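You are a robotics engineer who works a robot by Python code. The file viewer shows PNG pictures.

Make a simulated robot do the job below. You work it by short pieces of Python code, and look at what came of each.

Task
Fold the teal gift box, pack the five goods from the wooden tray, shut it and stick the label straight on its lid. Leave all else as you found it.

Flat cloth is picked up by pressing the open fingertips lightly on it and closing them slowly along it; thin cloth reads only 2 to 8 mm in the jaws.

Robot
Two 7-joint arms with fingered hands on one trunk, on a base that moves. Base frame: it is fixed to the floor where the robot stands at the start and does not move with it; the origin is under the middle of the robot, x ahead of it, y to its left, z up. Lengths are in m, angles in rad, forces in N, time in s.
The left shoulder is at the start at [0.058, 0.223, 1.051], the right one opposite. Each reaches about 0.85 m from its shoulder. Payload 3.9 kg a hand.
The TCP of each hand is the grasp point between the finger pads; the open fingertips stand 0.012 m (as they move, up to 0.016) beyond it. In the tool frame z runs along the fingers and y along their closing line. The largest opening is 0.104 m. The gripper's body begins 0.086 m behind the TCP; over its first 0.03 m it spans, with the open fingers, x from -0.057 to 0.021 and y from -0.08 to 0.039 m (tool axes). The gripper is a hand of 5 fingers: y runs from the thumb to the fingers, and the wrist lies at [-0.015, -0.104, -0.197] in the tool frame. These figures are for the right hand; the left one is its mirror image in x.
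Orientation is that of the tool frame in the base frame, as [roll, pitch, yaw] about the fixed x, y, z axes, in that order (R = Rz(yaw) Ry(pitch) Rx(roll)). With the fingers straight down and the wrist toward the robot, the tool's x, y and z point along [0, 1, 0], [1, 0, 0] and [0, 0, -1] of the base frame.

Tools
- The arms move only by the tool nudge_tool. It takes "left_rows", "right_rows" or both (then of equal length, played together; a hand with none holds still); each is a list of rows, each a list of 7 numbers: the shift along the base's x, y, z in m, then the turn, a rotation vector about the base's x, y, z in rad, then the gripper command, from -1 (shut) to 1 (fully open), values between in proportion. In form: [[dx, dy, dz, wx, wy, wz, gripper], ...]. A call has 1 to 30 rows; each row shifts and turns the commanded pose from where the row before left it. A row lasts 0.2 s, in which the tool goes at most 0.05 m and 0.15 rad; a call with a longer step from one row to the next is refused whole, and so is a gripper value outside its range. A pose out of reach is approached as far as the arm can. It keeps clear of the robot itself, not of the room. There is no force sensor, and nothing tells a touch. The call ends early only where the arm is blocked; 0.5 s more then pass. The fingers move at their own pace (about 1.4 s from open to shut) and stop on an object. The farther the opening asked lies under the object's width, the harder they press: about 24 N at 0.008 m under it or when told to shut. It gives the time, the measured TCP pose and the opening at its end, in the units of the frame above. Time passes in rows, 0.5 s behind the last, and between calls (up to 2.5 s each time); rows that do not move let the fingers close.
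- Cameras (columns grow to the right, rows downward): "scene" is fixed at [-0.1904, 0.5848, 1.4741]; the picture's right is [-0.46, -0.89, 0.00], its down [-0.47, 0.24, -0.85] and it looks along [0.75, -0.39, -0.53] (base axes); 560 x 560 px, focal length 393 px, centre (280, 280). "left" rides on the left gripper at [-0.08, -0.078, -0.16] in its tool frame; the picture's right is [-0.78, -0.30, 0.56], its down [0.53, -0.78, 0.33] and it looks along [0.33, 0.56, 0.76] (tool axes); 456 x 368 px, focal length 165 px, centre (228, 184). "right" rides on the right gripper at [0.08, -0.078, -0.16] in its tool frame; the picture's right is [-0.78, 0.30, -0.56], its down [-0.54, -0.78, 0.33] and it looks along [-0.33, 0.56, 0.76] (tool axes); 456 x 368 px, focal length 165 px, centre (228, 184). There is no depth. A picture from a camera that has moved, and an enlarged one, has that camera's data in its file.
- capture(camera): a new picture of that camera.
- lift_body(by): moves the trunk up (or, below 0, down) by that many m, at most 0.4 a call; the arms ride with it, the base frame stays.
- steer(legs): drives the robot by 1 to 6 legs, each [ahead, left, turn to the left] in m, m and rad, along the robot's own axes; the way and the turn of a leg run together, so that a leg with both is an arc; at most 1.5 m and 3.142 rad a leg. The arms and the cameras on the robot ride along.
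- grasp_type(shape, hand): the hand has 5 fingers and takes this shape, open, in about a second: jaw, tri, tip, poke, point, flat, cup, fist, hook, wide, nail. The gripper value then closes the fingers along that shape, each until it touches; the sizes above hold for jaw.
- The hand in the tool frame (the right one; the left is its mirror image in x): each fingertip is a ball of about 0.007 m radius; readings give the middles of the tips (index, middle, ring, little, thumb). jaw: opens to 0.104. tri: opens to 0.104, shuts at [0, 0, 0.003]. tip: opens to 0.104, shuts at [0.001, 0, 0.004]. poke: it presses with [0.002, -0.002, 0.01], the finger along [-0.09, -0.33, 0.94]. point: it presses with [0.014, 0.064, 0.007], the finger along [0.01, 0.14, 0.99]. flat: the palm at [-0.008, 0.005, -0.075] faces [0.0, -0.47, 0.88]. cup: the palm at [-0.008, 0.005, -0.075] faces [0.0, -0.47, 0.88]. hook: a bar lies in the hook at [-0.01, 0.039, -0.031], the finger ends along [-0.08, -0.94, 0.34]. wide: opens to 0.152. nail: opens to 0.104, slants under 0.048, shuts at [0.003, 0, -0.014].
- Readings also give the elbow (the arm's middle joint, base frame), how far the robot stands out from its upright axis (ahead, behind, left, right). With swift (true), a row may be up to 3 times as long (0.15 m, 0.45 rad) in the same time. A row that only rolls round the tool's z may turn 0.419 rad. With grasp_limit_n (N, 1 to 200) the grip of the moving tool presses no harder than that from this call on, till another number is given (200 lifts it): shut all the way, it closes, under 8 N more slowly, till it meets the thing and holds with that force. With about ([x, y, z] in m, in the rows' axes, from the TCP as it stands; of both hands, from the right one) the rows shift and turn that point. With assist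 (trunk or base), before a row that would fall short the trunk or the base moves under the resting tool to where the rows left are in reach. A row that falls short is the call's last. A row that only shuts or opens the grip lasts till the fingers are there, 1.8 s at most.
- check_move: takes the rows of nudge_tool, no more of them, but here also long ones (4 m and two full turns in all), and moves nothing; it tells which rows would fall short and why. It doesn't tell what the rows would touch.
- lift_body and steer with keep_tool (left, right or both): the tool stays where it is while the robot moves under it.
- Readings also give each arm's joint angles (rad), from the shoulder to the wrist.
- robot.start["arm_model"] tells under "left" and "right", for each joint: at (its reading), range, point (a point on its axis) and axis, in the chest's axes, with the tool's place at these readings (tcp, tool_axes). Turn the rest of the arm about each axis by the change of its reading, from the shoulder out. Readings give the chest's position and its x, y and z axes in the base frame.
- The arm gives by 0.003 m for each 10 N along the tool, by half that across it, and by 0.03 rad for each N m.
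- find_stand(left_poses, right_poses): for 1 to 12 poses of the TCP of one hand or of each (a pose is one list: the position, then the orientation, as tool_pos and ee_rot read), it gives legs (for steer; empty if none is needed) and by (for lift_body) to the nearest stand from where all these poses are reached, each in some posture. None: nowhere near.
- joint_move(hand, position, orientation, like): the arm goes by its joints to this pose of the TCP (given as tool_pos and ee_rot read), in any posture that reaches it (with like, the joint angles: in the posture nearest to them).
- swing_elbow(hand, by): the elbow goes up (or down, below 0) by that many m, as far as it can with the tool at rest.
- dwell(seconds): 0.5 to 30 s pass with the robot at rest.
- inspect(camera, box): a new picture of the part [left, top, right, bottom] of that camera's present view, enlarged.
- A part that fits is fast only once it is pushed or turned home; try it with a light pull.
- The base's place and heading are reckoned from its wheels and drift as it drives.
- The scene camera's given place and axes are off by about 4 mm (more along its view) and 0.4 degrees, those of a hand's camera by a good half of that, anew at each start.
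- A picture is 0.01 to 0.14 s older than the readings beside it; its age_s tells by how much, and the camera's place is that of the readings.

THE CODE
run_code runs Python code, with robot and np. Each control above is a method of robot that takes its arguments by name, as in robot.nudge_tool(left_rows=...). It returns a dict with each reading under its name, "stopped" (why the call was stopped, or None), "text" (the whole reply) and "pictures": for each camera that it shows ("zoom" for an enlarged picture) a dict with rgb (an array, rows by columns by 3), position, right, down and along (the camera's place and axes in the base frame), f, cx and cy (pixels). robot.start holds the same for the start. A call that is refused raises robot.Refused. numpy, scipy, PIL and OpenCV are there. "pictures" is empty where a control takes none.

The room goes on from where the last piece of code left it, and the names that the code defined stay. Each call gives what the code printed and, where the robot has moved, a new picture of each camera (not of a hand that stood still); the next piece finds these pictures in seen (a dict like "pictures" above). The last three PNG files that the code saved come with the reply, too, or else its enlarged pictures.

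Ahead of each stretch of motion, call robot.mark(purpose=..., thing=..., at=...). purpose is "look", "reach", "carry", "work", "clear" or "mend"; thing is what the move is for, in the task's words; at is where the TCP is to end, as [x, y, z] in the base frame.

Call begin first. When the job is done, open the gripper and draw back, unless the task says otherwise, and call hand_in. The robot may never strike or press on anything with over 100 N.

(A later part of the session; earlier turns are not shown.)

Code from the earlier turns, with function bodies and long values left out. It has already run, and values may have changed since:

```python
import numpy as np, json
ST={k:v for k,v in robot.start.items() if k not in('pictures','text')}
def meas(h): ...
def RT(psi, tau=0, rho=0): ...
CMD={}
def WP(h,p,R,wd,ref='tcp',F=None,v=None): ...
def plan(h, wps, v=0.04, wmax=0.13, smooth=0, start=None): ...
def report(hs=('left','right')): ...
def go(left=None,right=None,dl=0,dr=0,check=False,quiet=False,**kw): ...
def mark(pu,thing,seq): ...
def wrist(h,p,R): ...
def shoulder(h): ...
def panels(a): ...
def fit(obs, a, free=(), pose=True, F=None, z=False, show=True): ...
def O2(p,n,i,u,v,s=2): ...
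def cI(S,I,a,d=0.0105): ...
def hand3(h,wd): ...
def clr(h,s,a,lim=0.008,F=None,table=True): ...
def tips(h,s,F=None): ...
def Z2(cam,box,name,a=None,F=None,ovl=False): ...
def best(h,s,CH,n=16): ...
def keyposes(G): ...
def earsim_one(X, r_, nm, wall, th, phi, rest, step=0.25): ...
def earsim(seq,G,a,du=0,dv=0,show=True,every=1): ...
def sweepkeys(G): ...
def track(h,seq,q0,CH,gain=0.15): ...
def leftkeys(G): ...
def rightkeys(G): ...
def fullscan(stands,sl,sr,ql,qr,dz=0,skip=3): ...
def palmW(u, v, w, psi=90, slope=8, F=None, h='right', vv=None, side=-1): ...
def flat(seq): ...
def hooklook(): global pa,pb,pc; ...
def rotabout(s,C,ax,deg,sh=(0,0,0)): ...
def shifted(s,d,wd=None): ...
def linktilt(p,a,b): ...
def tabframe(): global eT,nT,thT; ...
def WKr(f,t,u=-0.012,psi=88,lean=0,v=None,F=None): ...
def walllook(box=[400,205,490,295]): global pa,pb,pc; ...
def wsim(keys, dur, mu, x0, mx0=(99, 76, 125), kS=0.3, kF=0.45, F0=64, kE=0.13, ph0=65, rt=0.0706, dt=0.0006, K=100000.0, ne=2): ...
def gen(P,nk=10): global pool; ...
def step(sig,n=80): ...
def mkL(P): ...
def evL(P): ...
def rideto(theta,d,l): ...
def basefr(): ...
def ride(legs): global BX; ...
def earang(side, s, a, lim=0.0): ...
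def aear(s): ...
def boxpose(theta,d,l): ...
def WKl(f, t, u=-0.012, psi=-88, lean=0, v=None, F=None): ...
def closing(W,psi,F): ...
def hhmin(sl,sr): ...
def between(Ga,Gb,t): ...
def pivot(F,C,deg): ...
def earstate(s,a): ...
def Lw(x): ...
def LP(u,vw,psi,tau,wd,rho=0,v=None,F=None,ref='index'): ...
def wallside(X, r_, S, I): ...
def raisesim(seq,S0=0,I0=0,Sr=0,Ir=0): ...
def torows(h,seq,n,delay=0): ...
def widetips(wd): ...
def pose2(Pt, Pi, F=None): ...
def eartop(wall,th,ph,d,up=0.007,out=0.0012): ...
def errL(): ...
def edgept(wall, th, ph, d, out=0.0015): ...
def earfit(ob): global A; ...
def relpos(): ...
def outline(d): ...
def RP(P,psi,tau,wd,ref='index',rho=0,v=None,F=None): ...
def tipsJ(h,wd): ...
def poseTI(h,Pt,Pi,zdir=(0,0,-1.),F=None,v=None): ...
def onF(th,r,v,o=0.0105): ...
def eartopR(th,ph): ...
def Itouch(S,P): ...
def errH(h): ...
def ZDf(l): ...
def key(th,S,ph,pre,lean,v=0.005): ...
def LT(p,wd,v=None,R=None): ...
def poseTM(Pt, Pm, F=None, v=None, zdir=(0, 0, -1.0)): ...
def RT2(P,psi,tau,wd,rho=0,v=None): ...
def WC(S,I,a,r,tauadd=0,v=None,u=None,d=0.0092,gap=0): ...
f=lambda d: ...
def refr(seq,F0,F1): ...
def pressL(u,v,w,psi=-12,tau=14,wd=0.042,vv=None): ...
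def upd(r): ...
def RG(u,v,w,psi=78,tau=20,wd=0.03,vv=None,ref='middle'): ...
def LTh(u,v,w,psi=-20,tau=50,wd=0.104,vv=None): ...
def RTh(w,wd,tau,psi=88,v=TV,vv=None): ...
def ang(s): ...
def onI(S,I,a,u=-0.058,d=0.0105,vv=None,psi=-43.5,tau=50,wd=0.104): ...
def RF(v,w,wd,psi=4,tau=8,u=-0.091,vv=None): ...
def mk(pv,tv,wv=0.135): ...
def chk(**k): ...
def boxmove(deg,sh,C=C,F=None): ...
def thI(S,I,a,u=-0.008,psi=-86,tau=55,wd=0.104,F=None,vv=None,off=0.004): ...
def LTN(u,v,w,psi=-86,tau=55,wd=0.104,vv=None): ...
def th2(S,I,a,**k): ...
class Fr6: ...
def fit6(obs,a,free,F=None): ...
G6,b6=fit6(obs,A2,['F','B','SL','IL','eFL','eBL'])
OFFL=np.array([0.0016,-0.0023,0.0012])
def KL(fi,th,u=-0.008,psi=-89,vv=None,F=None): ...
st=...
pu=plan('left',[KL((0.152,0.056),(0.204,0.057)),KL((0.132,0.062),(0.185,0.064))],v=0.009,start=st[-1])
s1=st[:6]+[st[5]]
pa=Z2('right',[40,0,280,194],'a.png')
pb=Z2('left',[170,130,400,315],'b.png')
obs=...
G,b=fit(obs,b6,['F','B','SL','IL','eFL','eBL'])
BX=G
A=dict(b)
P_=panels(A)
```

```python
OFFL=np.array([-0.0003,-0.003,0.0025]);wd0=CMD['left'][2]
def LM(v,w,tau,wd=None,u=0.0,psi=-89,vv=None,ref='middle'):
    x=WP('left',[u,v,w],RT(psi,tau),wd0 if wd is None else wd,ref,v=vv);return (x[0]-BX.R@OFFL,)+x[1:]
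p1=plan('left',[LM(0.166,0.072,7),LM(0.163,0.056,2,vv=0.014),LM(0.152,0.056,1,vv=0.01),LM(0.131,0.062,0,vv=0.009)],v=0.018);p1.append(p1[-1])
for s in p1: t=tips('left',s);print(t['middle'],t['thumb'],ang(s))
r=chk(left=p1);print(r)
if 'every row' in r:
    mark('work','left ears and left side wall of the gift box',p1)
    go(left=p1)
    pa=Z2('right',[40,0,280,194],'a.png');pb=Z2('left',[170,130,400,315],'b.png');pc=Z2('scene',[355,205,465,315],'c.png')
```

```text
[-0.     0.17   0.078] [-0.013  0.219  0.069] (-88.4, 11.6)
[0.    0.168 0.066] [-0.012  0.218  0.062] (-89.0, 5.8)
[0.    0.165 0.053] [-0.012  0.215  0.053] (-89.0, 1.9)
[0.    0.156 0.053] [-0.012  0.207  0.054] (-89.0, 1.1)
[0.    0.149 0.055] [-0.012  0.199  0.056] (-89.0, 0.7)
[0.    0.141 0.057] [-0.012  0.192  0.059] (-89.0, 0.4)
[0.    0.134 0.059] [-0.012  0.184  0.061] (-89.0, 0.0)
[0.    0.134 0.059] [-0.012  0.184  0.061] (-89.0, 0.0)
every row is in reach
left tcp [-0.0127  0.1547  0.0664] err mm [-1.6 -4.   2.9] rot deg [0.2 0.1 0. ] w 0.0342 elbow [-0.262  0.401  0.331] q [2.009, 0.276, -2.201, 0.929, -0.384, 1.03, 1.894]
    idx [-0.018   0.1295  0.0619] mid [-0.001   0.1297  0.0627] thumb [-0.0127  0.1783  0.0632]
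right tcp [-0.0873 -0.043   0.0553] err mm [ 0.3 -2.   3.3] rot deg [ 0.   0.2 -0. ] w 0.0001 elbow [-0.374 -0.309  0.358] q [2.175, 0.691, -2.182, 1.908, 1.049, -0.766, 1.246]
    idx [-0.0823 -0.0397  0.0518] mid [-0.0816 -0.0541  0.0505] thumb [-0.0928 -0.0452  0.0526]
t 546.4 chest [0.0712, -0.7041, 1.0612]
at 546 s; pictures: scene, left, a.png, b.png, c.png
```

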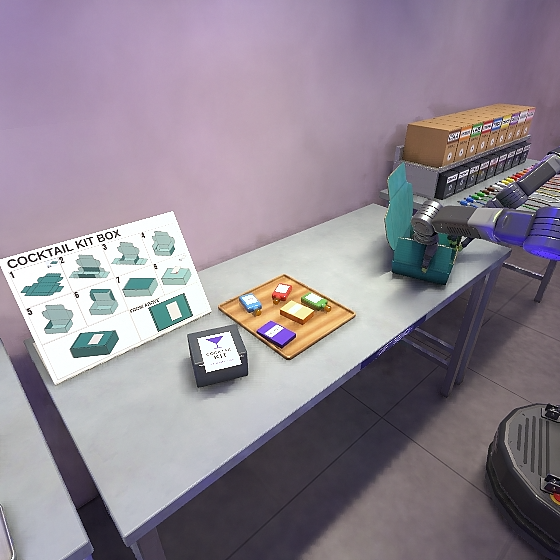

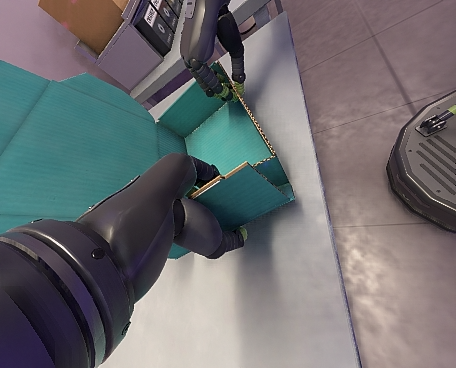

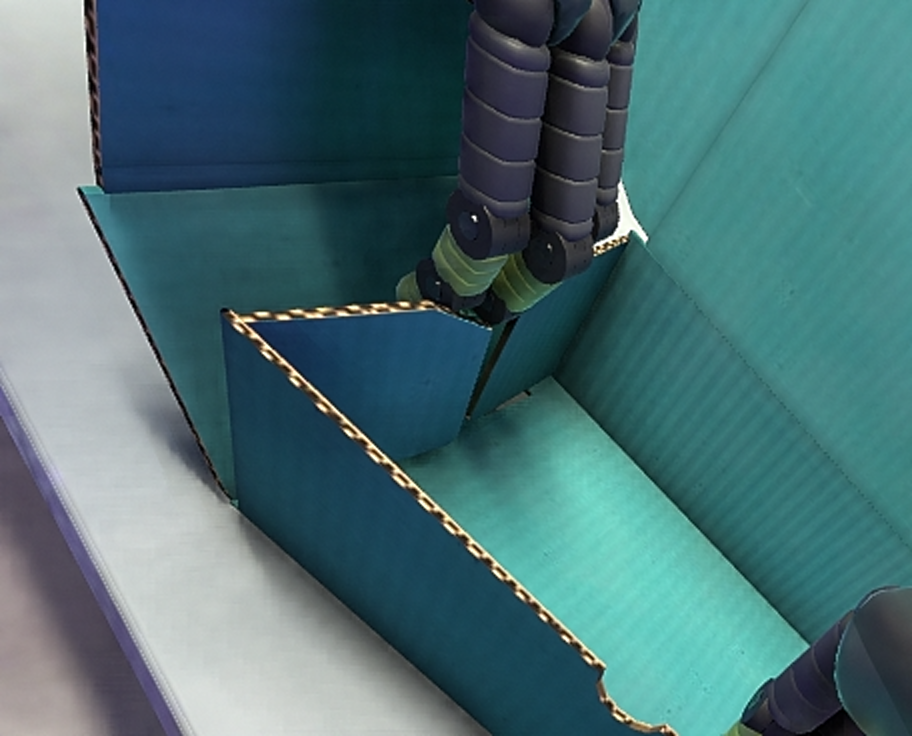

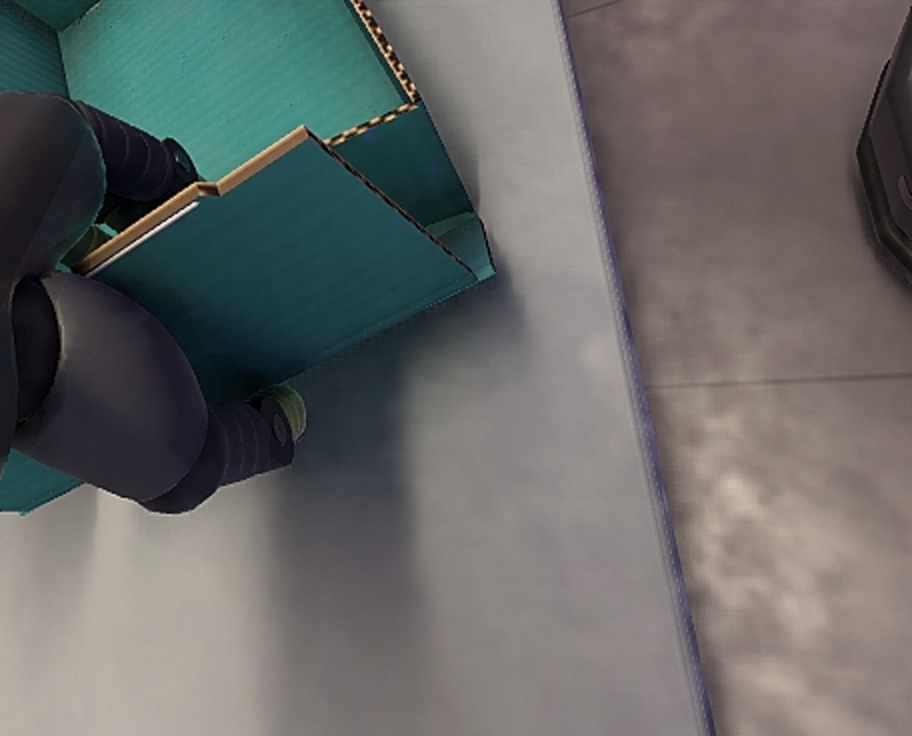

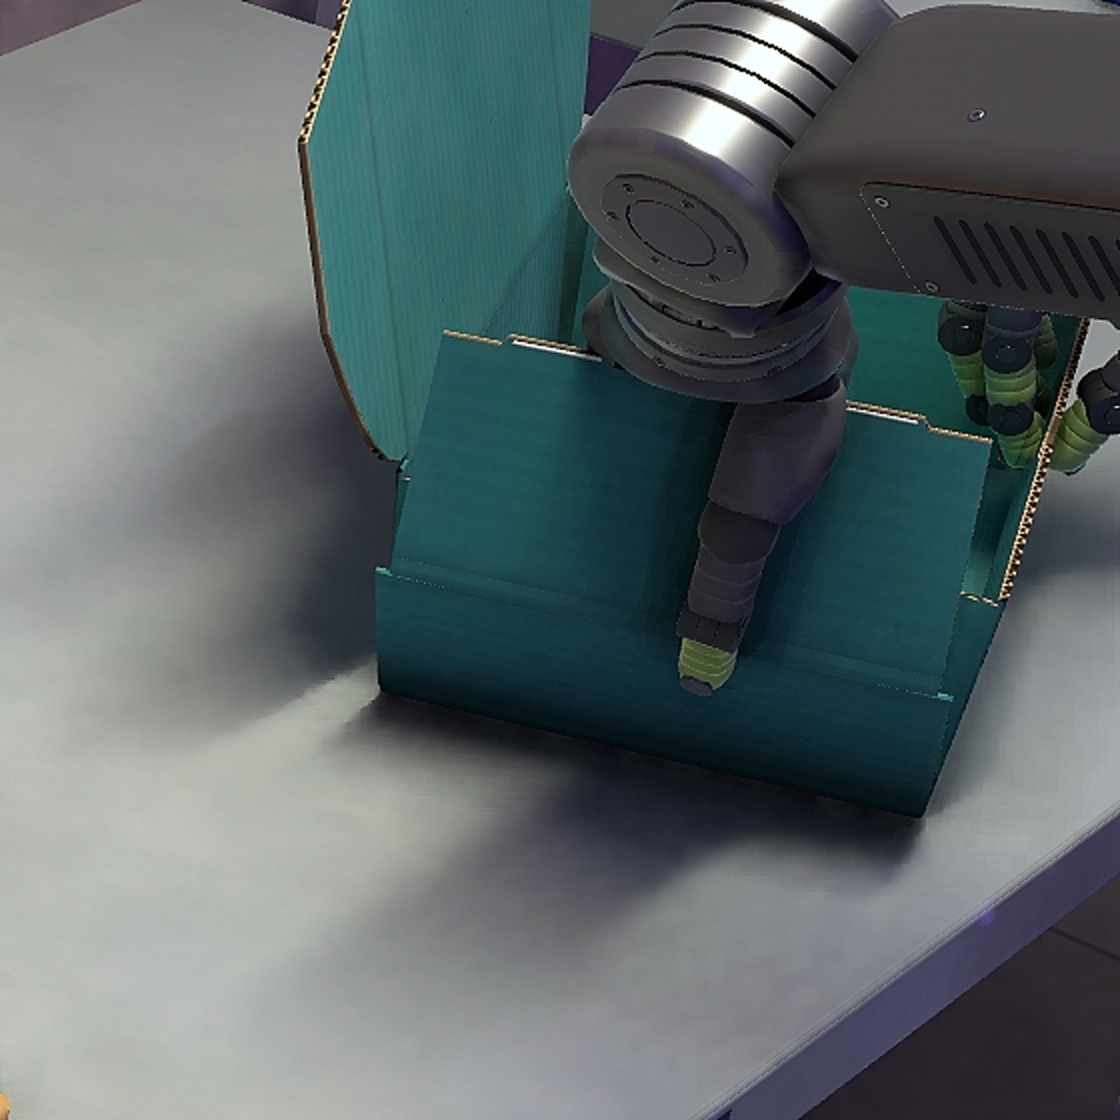

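```python
obs=[O2(pc,'SL',3,381,686),O2(pc,'SL',0,923,811),O2(pc,'SL',2,378,567),O2(pc,'SL',1,951,695),O2(pc,'IL',2,444,332),O2(pc,'IL',1,991,439),O2(pc,'F',2,1000,603),O2(pc,'B',2,400,472),
O2(pa,'SL',1,84,188),O2(pa,'SL',0,234,500),O2(pa,'F',2,236,312),O2(pa,'base',2,553,377),O2(pa,'eFL',2,490,328),O2(pa,'eBL',2,516,319),O2(pa,'B',2,634,235),
O2(pb,'IL',1,303,126),O2(pb,'SL',1,493,268),O2(pb,'SL',0,477,213),O2(pb,'F',2,411,100)]
A2=dict(A);A2.update(SL=58,IL=35,eFL=98,eBL=98)
G6,b6=fit6(obs,A2,['F','B','SL','IL','eFL','eBL'])
G,b=fit(obs,A2,['F','B','SL','IL','eFL','eBL'])
BX=G;A=dict(b);report(['left']);print(ang(CMD['left']))
P_=panels(A)
for n in ['SL','IL']: print(n,np.round(P_[n],3).tolist())
P,nm=hand3('left',0.036);print(np.round(P[nm=='thumb'][::2],3).tolist())
P,nm=hand3('left',0.08);print(np.round(P[nm=='thumb'][::2],3).tolist())
```

```text
shift [-0.0016 -0.0016 -0.0004] rot [-0.4  0.1 -1.4] {'F': 85.2, 'B': 85.7, 'SL': 56.4, 'IL': 38.3, 'eFL': 99.3, 'eBL': 97.5} rms 1.38
shift [-0.0013 -0.0014 -0.    ] turn -1.36 heading 34.97 {'F': np.float64(85.2), 'B': np.float64(86.1), 'SL': np.float64(55.4), 'IL': np.float64(38.5), 'eFL': np.float64(99.5), 'eBL': np.float64(97.6)} res mm [ 1.2 -2.7  1.2  0.2 -0.5 -1.  -0.6  1.  -0.4 -1.5 -0.6  0.6  0.7 -2.4  3.6 -2.6 -1.7  0.7 -1.3  1.5 -1.5 -0.1 -2.6 -2.6 -0.1  0.1  1.9 -2.  -1.
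 -0.7 -1.6  0.8 -2.3  0.6 -2.1  0.1 -2.  -0.9]
left tcp [-0.0151  0.1558  0.0664] err mm [-1.5 -4.   2.9] rot deg [0.2 0.1 0. ] w 0.0342 elbow [-0.27   0.396  0.331] q [2.009, 0.276, -2.201, 0.929, -0.384, 1.03, 1.894]
    idx [-0.0198  0.1304  0.0619] mid [-0.0028  0.131   0.0627] thumb [-0.0156  0.1793  0.0632]
t 546.4 chest [0.0712, -0.7041, 1.0612]
(-87.6, 0.0)
SL [[-0.084, 0.129, 0.003], [-0.084, 0.173, 0.067], [0.084, 0.173, 0.067], [0.084, 0.129, 0.003]]
IL [[-0.08, 0.175, 0.073], [-0.078, 0.169, 0.148], [0.078, 0.169, 0.148], [0.08, 0.175, 0.073]]
[[-0.0, -0.026, 0.002, 0.007], [-0.0, -0.03, -0.007, 0.008], [-0.0, -0.034, -0.017, 0.008], [-0.0, -0.034, -0.023, 0.009], [-0.0, -0.033, -0.034, 0.01], [-0.001, -0.033, -0.044, 0.011], [-0.001, -0.033, -0.05, 0.011], [-0.001, -0.033, -0.06, 0.012], [-0.002, -0.034, -0.07, 0.013], [-0.002, -0.035, -0.08, 0.014]]
[[-0.0, -0.048, 0.002, 0.007], [-0.0, -0.047, -0.01, 0.008], [-0.0, -0.047, -0.017, 0.008], [-0.0, -0.044, -0.028, 0.009], [-0.001, -0.04, -0.039, 0.01], [-0.001, -0.037, -0.05, 0.011], [-0.001, -0.036, -0.055, 0.012], [-0.001, -0.036, -0.065, 0.013], [-0.002, -0.035, -0.075, 0.014], [-0.002, -0.035, -0.085, 0.015]]
at 546 s; pictures: none, as the robot has not moved
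```

```python
OFFL=np.array([0.0,-0.0035,0.002])
def TI(S,I,a,tau,wd,u=-0.008,vv=None,d=0.0105):
    p=cI(S,I,a,d);return LM(-p[0],p[1],tau,wd,u,-89,vv,'thumb')
pA=plan('left',[LM(0.178,0.085,6,0.04,-0.013,ref='thumb'),TI(60,33,0.028,18,0.055,-0.011),TI(72,36,0.028,36,0.06),TI(85,42,0.028,50,0.06),TI(90,56,0.028,54,0.06)],v=0.02,wmax=0.14);pA.append(pA[-1])
R0=tuple(CMD['right']);rd=[shifted(R0,[0,0,-0.0025]),shifted(R0,[0,0,-0.005])]
for s in pA: t=tips('left',s);print(t['middle'],t['thumb'],ang(s),round(s[2],3),hhmin(s,R0)[0])
r=chk(left=pA,right=rd);print(r)
if 'every row' in r:
    mark('work','left side wall of the gift box',pA)
    go(left=pA,right=rd)
    pa=Z2('right',[40,0,280,194],'a.png');pb=Z2('left',[170,130,400,315],'b.png');pc=Z2('scene',[355,205,465,315],'c.png')
```

```text
[-0.001  0.129  0.08 ] [-0.013  0.183  0.077] (-88.6, 4.4) 0.039 0.141
[-0.     0.122  0.101] [-0.012  0.182  0.091] (-89.0, 10.8) 0.046 0.143
[0.001 0.115 0.123] [-0.011  0.181  0.103] (-89.0, 18.4) 0.055 0.138
[0.002 0.107 0.136] [-0.01   0.172  0.106] (-89.0, 25.9) 0.057 0.132
[0.004 0.099 0.149] [-0.008  0.161  0.109] (-89.0, 33.4) 0.059 0.126
[0.004 0.091 0.159] [-0.008  0.148  0.111] (-89.0, 40.9) 0.06 0.12
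[0.004 0.082 0.167] [-0.008  0.132  0.112] (-89.0, 48.5) 0.06 0.113
[0.004 0.068 0.168] [-0.008  0.112  0.108] (-89.0, 54.0) 0.06 0.101
[0.004 0.068 0.168] [-0.008  0.112  0.108] (-89.0, 54.0) 0.06 0.101
every row is in reach
left tcp [-0.0084  0.0888  0.1425] err mm [-0.7 -3.5  2.5] rot deg [0.1 0.2 0.1] w 0.0584 elbow [-0.273  0.437  0.219] q [1.616, 0.414, -1.614, 0.871, 0.073, 1.063, 1.407]
    idx [-0.0134  0.0636  0.1696] mid [0.0025 0.063  0.1695] thumb [-0.0073  0.1075  0.1119]
right tcp [-0.0851 -0.0453  0.0537] err mm [ 0.2 -3.6  6.7] rot deg [ 0.2 -0.3  0. ] w 0.0001 elbow [-0.366 -0.319  0.359] q [2.169, 0.693, -2.18, 1.906, 1.038, -0.764, 1.25]
    idx [-0.08   -0.0383  0.0501] mid [-0.0795 -0.0554  0.0509] thumb [-0.0926 -0.0466  0.0512]
t 548.8 chest [0.0707, -0.7044, 1.0613]
at 549 s; pictures: scene, left, a.png, b.png, c.png
```

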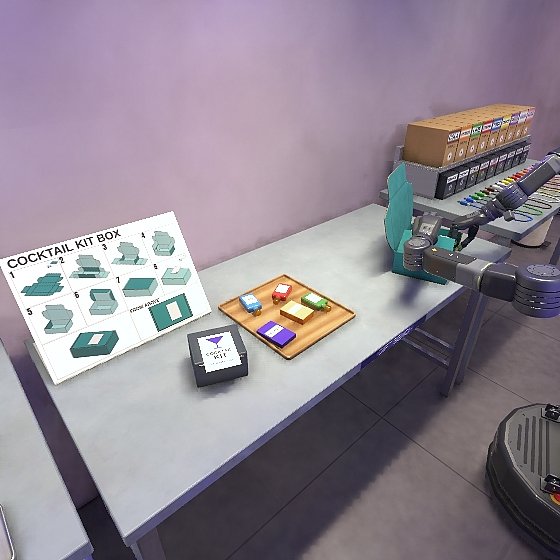

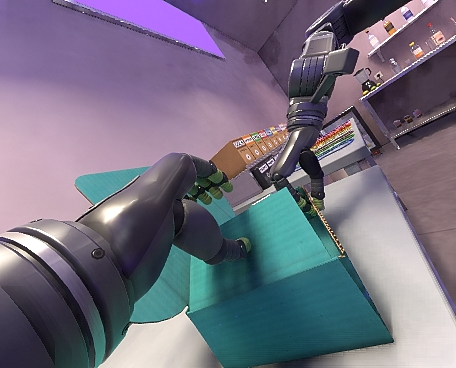

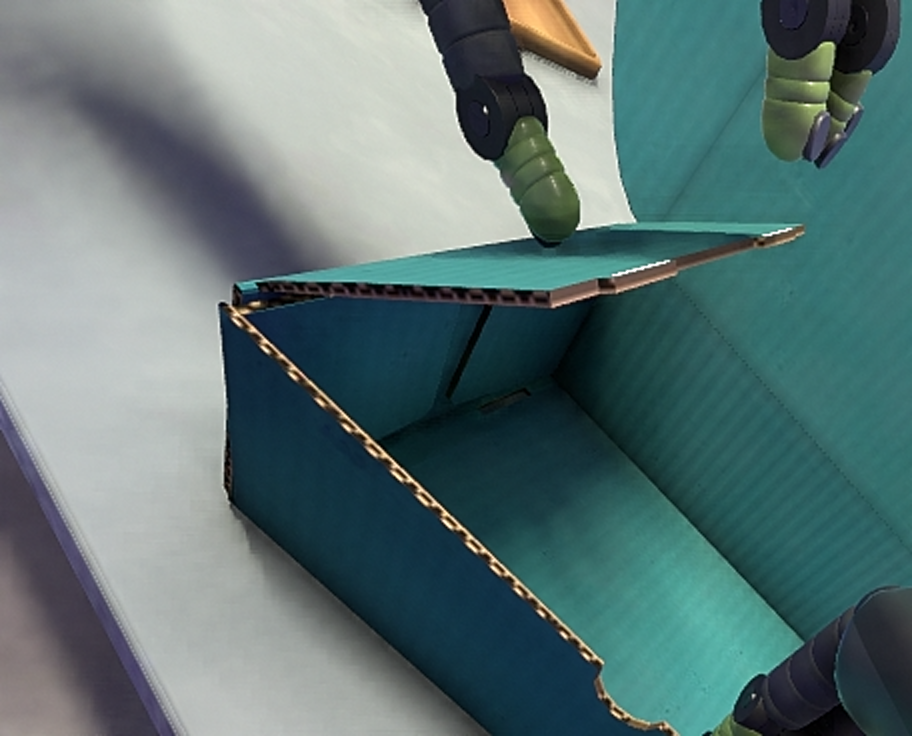

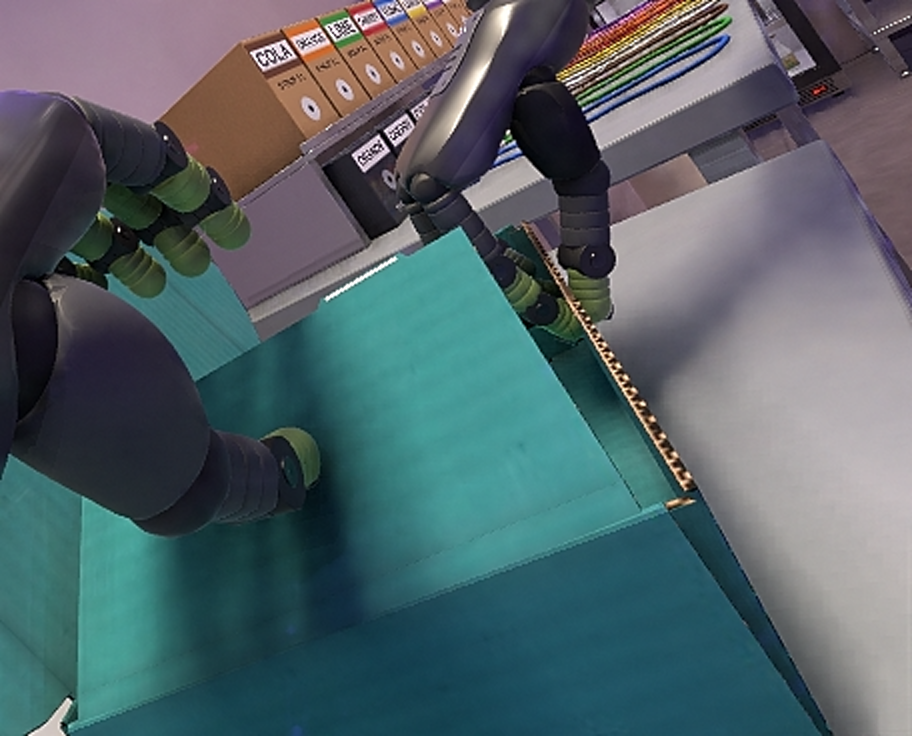

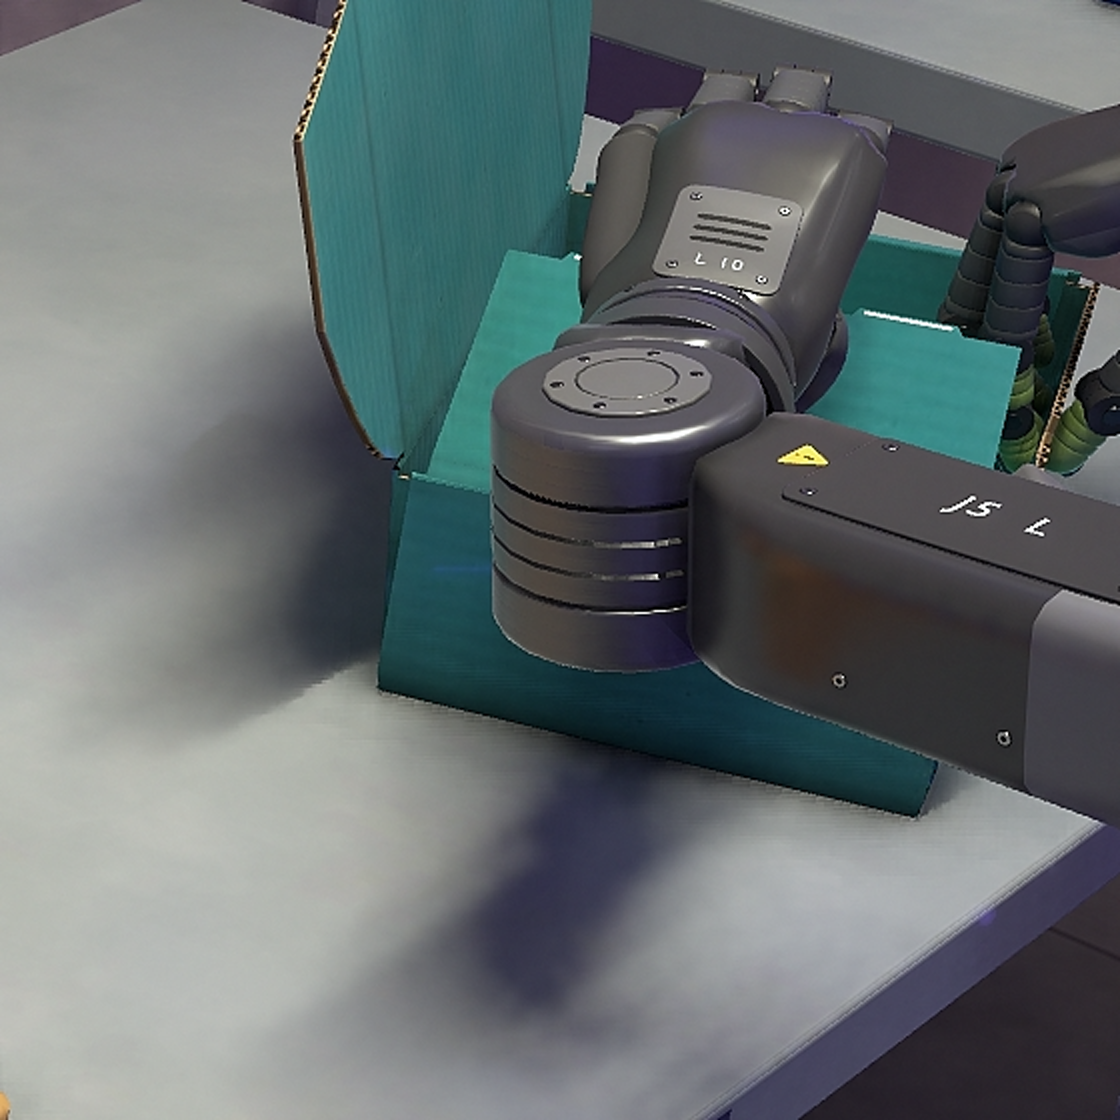

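```python
obs=[O2(pc,'SL',3,380,686),O2(pc,'SL',0,917,811),O2(pc,'SL',2,413,476),O2(pc,'IL',2,510,254),O2(pc,'IL',1,1020,352),O2(pc,'B',2,397,470),
O2(pa,'SL',0,232,500),O2(pa,'IL',1,553,306),O2(pa,'IL',2,803,236),O2(pa,'F',2,235,309),O2(pa,'base',2,553,377),
O2(pb,'IL',1,462,231),O2(pb,'SL',1,665,506),O2(pb,'SL',2,70,720),O2(pb,'F',2,682,491)]
A2=dict(A);A2.update(SL=90,IL=56,eFL=90,eBL=90)
G,b=fit(obs,A2,['F','B','SL','IL'])
BX=G;A=dict(b);report(['left']);print(ang(CMD['left']))
P_=panels(A)
for n in ['SL','IL']: print(n,np.round(P_[n],3).tolist())
```

```text
shift [ 0.0011 -0.0025 -0.    ] turn -0.17 heading 34.8 {'F': np.float64(84.1), 'B': np.float64(83.6), 'SL': np.float64(87.8), 'IL': np.float64(55.6)} res mm [ 0.7 -4.3  1.9 -1.3  0.9 -3.1  1.5 -0.7  1.7  0.7  0.5 -3.9 -0.8 -0.1 -2.   0.6 -1.1 -0.5 -2.2 -0.6 -2.5 -3.  -1.5  1.6 -4.2 -0.7 -2.6  0.4 -2.6
 -3. ]
left tcp [-0.0098  0.0914  0.1425] err mm [-0.7 -3.5  2.5] rot deg [0.1 0.2 0.1] w 0.0584 elbow [-0.276  0.439  0.219] q [1.616, 0.414, -1.614, 0.871, 0.073, 1.063, 1.407]
    idx [-0.0147  0.0661  0.1696] mid [0.0012 0.0656 0.1695] thumb [-0.0088  0.11    0.1119]
t 548.8 chest [0.0707, -0.7044, 1.0613]
(-88.8, 54.0)
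SL [[-0.084, 0.129, 0.003], [-0.084, 0.132, 0.08], [0.084, 0.132, 0.08], [0.084, 0.129, 0.003]]
IL [[-0.08, 0.129, 0.086], [-0.077, 0.069, 0.131], [0.077, 0.069, 0.131], [0.08, 0.129, 0.086]]
at 549 s; pictures: none, as the robot has not moved
```

```python
OFFL=np.array([-0.0007,-0.0035,0.0025])
cl=plan('left',[LM(0.110,0.1115,47,0.02,-0.008,ref='thumb')]);cl+=[cl[-1]]*2
mark('work','inner wall of the left side',cl)
go(left=cl,quiet=True);upd(robot.dwell(seconds=1.5));report(['left'])
pa=Z2('right',[40,0,280,194],'a.png');pb=Z2('left',[170,130,400,315],'b.png')
```

```text
left tcp [-0.0075  0.0996  0.1256] err mm [-0.3 -3.8  2.1] rot deg [-0.   0.4  0.1] w 0.019 elbow [-0.271  0.434  0.23 ] q [1.66, 0.407, -1.684, 0.852, 0.007, 1.063, 1.463]
    idx [-0.0128  0.0853  0.1356] mid [0.004  0.0857 0.1356] thumb [-0.0077  0.1106  0.109 ]
t 551.9 chest [0.0707, -0.7046, 1.0613]
at 552 s; pictures: scene, left, a.png, b.png
```

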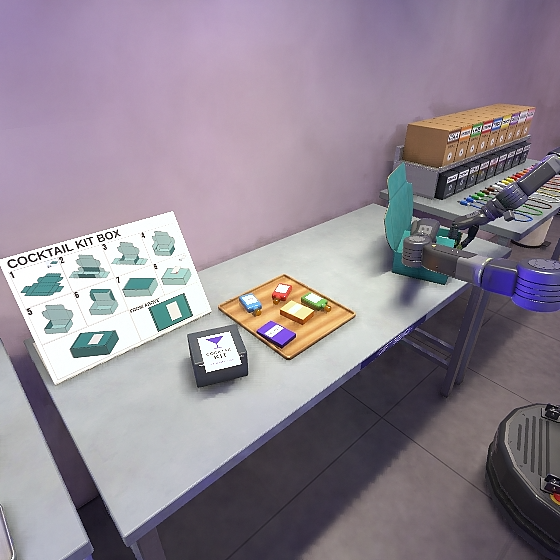

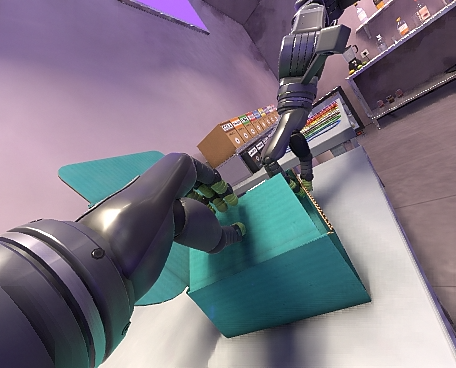

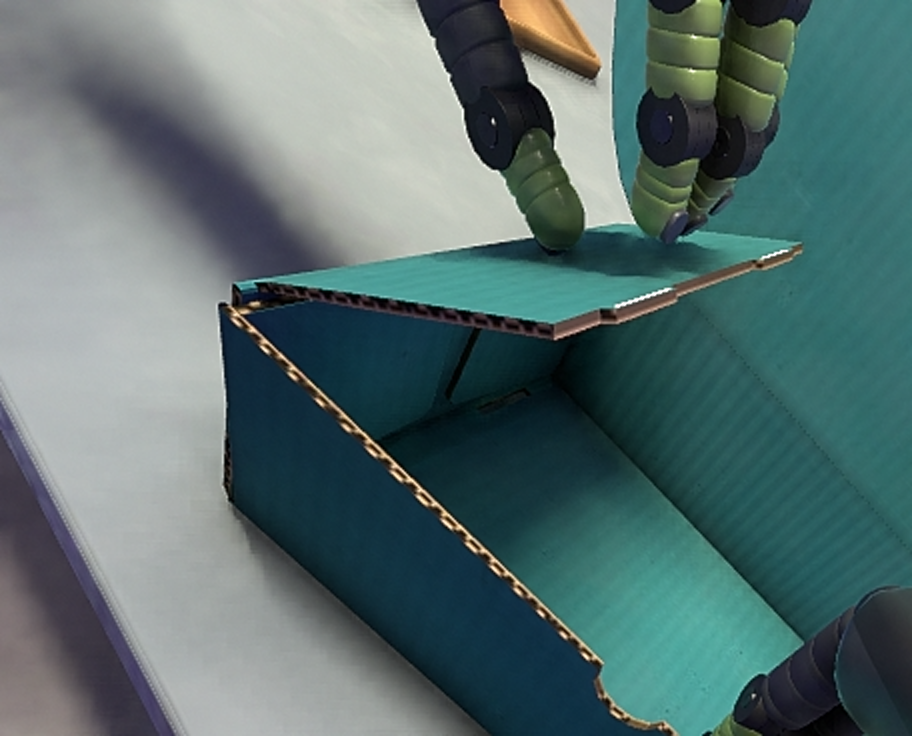

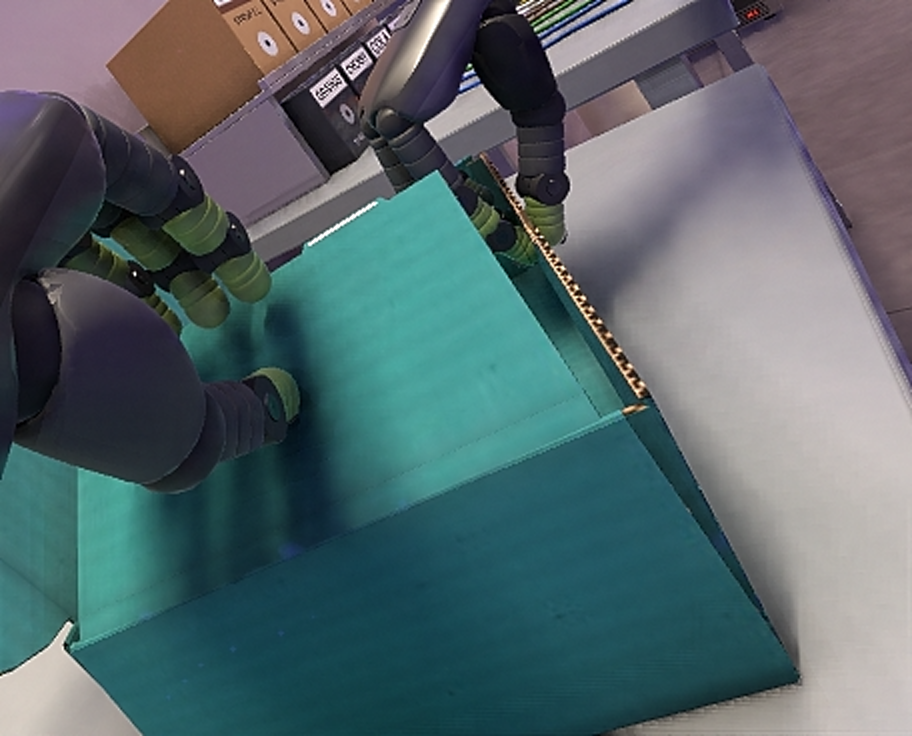

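```python
def FT(fi,tau,wd,vv=None): return LM(fi[0],fi[1],tau,wd,0.003,-89,vv,'middle')
def KD(fi,th,vv=None):
    d=np.array(th)-np.array(fi);return FT(fi,np.degrees(np.arctan2(-d[1],d[0])),np.linalg.norm(d)-0.0145,vv)
k=[FT((0.0865,0.121),20,0.02),KD((0.087,0.1205),(0.143,0.104)),FT((0.088,0.118),30,0.056),FT((0.085,0.107),38,0.056),FT((0.077,0.089),27,0.056),FT((0.072,0.070),15,0.056),FT((0.0705,0.054),6,0.056)]
hv=plan('left',k,v=0.018,wmax=0.14);hv.append(hv[-1])
for s in hv: t=tips('left',(s[0]+BX.R@OFFL,)+s[1:]);print(t['middle'],t['thumb'],ang(s),round(s[2],3))
r=chk(left=hv);print(r)
if 'every row' in r:
    mark('work','inner wall of the left side',hv)
    go(left=hv)
    pa=Z2('right',[40,0,280,194],'a.png');pb=Z2('left',[170,130,400,315],'b.png');pc=Z2('scene',[355,205,465,315],'c.png')
```

```text
[0.003 0.085 0.132] [-0.008  0.113  0.111] (-89.0, 39.1) 0.02
[0.003 0.086 0.127] [-0.008  0.116  0.111] (-89.0, 31.3) 0.02
[0.003 0.086 0.123] [-0.009  0.118  0.111] (-89.0, 23.4) 0.02
[0.003 0.087 0.121] [-0.009  0.127  0.109] (-89.0, 18.8) 0.028
[0.003 0.087 0.121] [-0.009  0.141  0.106] (-89.0, 16.8) 0.041
[0.003 0.087 0.119] [-0.009  0.147  0.096] (-89.0, 22.9) 0.05
[0.003 0.088 0.117] [-0.009  0.149  0.082] (-89.0, 30.7) 0.056
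[0.003 0.085 0.106] [-0.009  0.141  0.064] (-89.0, 37.4) 0.056
[0.003 0.079 0.093] [-0.009  0.141  0.06 ] (-89.0, 29.6) 0.056
[0.003 0.075 0.081] [-0.009  0.14   0.056] (-89.0, 21.7) 0.056
[0.003 0.072 0.068] [-0.009  0.14   0.053] (-89.0, 13.9) 0.056
[0.003 0.07  0.054] [-0.009  0.141  0.048] (-89.0, 6.0) 0.056
[0.003 0.07  0.054] [-0.009  0.141  0.048] (-89.0, 6.0) 0.056
every row is in reach
left tcp [-0.0105  0.1057  0.0528] err mm [-2.6 -3.3  1. ] rot deg [-0.2  0.2 -0.1] w 0.057 elbow [-0.262  0.371  0.3  ] q [1.927, 0.192, -2.135, 0.822, -0.314, 1.016, 1.833]
    idx [-0.0155  0.0703  0.0524] mid [0.0016 0.0695 0.053 ] thumb [-0.0116  0.1415  0.0459]
right tcp [-0.086  -0.0431  0.0537] err mm [ 0.4 -3.7  6.7] rot deg [ 0.3 -0.2  0. ] w 0.0001 elbow [-0.366 -0.319  0.352] q [2.183, 0.696, -2.176, 1.911, 1.049, -0.77, 1.244]
    idx [-0.0809 -0.0361  0.0501] mid [-0.0808 -0.0532  0.0496] thumb [-0.0923 -0.0443  0.051 ]
t 554.9 chest [0.0709, -0.7037, 1.0575]
at 555 s; pictures: scene, left, a.png, b.png, c.png
```

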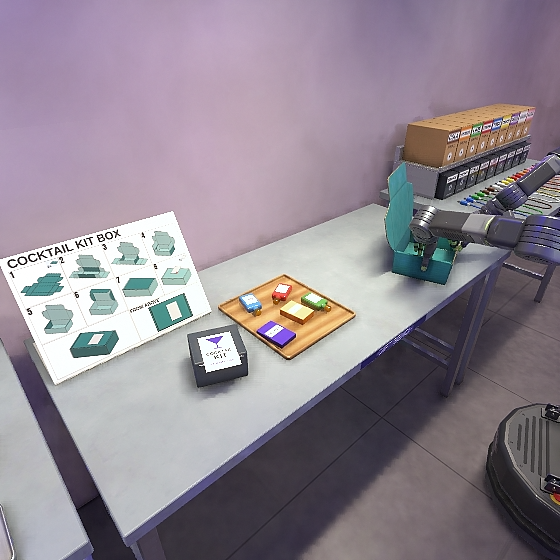

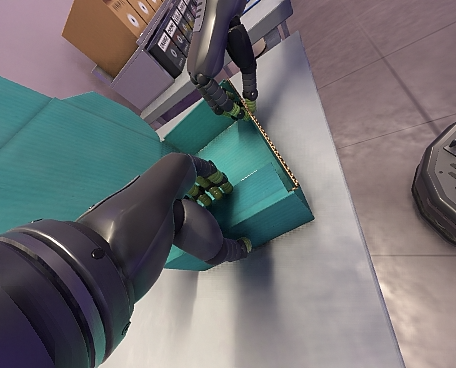

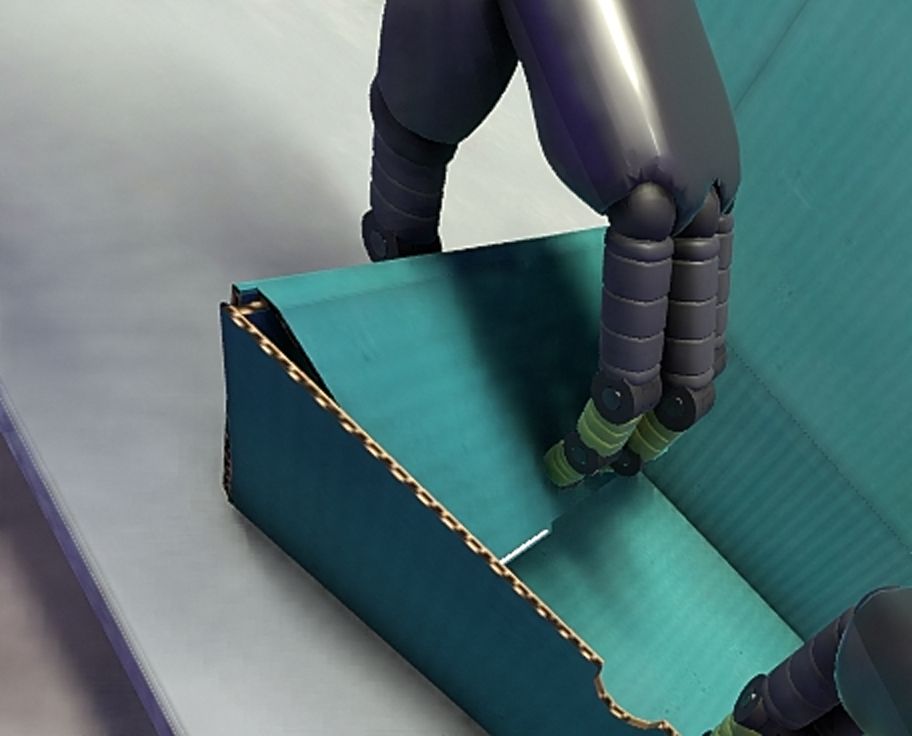

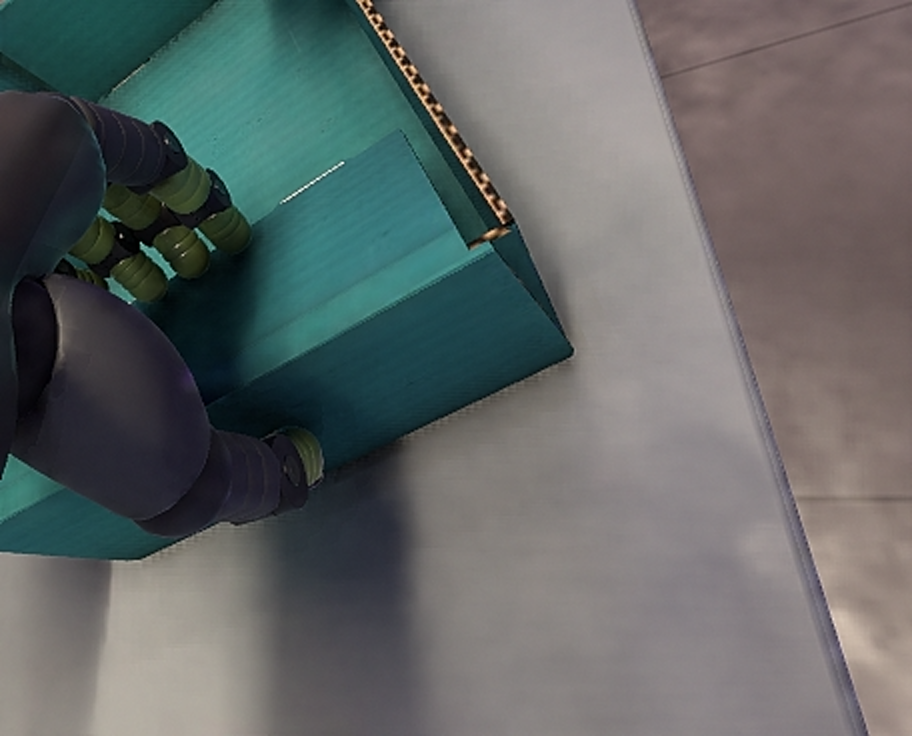

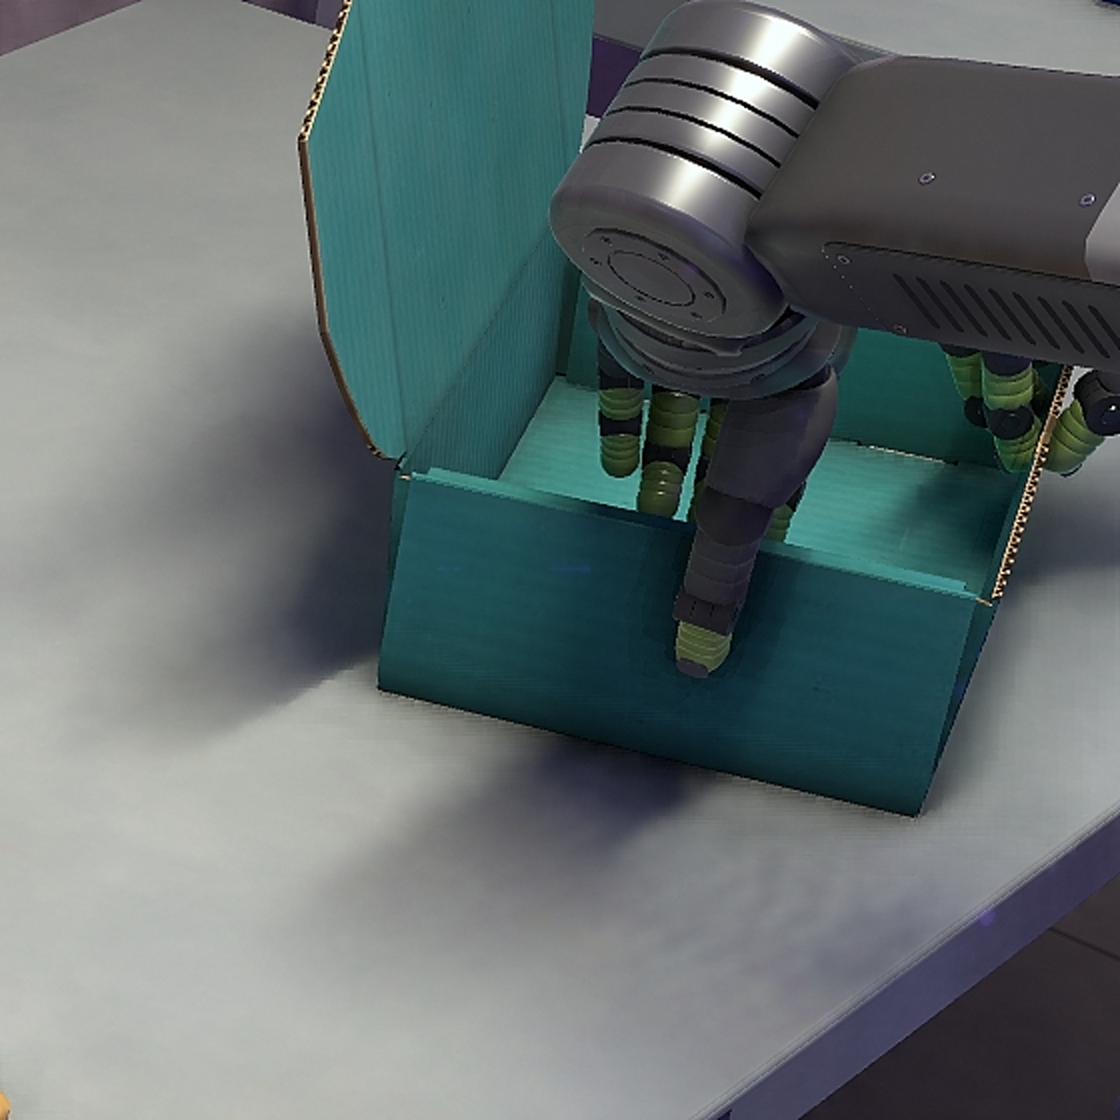

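```python
OFFL=np.array([-0.002,-0.0033,0.001])
def TC(v,w,tau,wd,vv=None): return LM(v,w,tau,wd,-0.008,-89,vv,'tcp')
k=[TC(0.1125,0.046,2,0.041),TC(0.118,0.038,2,0.03),TC(0.1235,0.0315,7,0.018),TC(0.1275,0.028,11,0.002)]
cz=plan('left',k,v=0.006);cz+=[cz[-1]]*2
r=chk(left=cz);print(r,len(cz))
if 'every row' in r:
    mark('work','inner wall of the left side',cz)
    go(left=cz,quiet=True);upd(robot.dwell(seconds=1.0));report()
    pa=Z2('right',[80,45,200,142],'a.png');pb=Z2('left',[200,130,330,235],'b.png');pc=Z2('scene',[355,205,465,315],'c.png')
```

```text
every row is in reach 8
left tcp [-0.0068  0.1274  0.0292] err mm [-0.8 -3.4  2.2] rot deg [ 0.1 -0.1 -0.2] w 0.0213 elbow [-0.26   0.397  0.276] q [1.838, 0.278, -2.042, 0.831, -0.335, 1.009, 1.74]
    idx [-0.0126  0.109   0.0291] mid [0.0049 0.1086 0.0298] thumb [-0.0077  0.1399  0.0264]
right tcp [-0.0859 -0.0427  0.0536] err mm [ 0.4 -3.3  6.6] rot deg [ 0.3 -0.2  0. ] w 0.0001 elbow [-0.366 -0.315  0.352] q [2.187, 0.696, -2.176, 1.913, 1.051, -0.771, 1.244]
    idx [-0.0808 -0.0357  0.05  ] mid [-0.0807 -0.0527  0.0495] thumb [-0.0923 -0.0439  0.0509]
t 558.1 chest [0.0721, -0.703, 1.0573]
at 559 s; pictures: scene, left, a.png, b.png, c.png
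```

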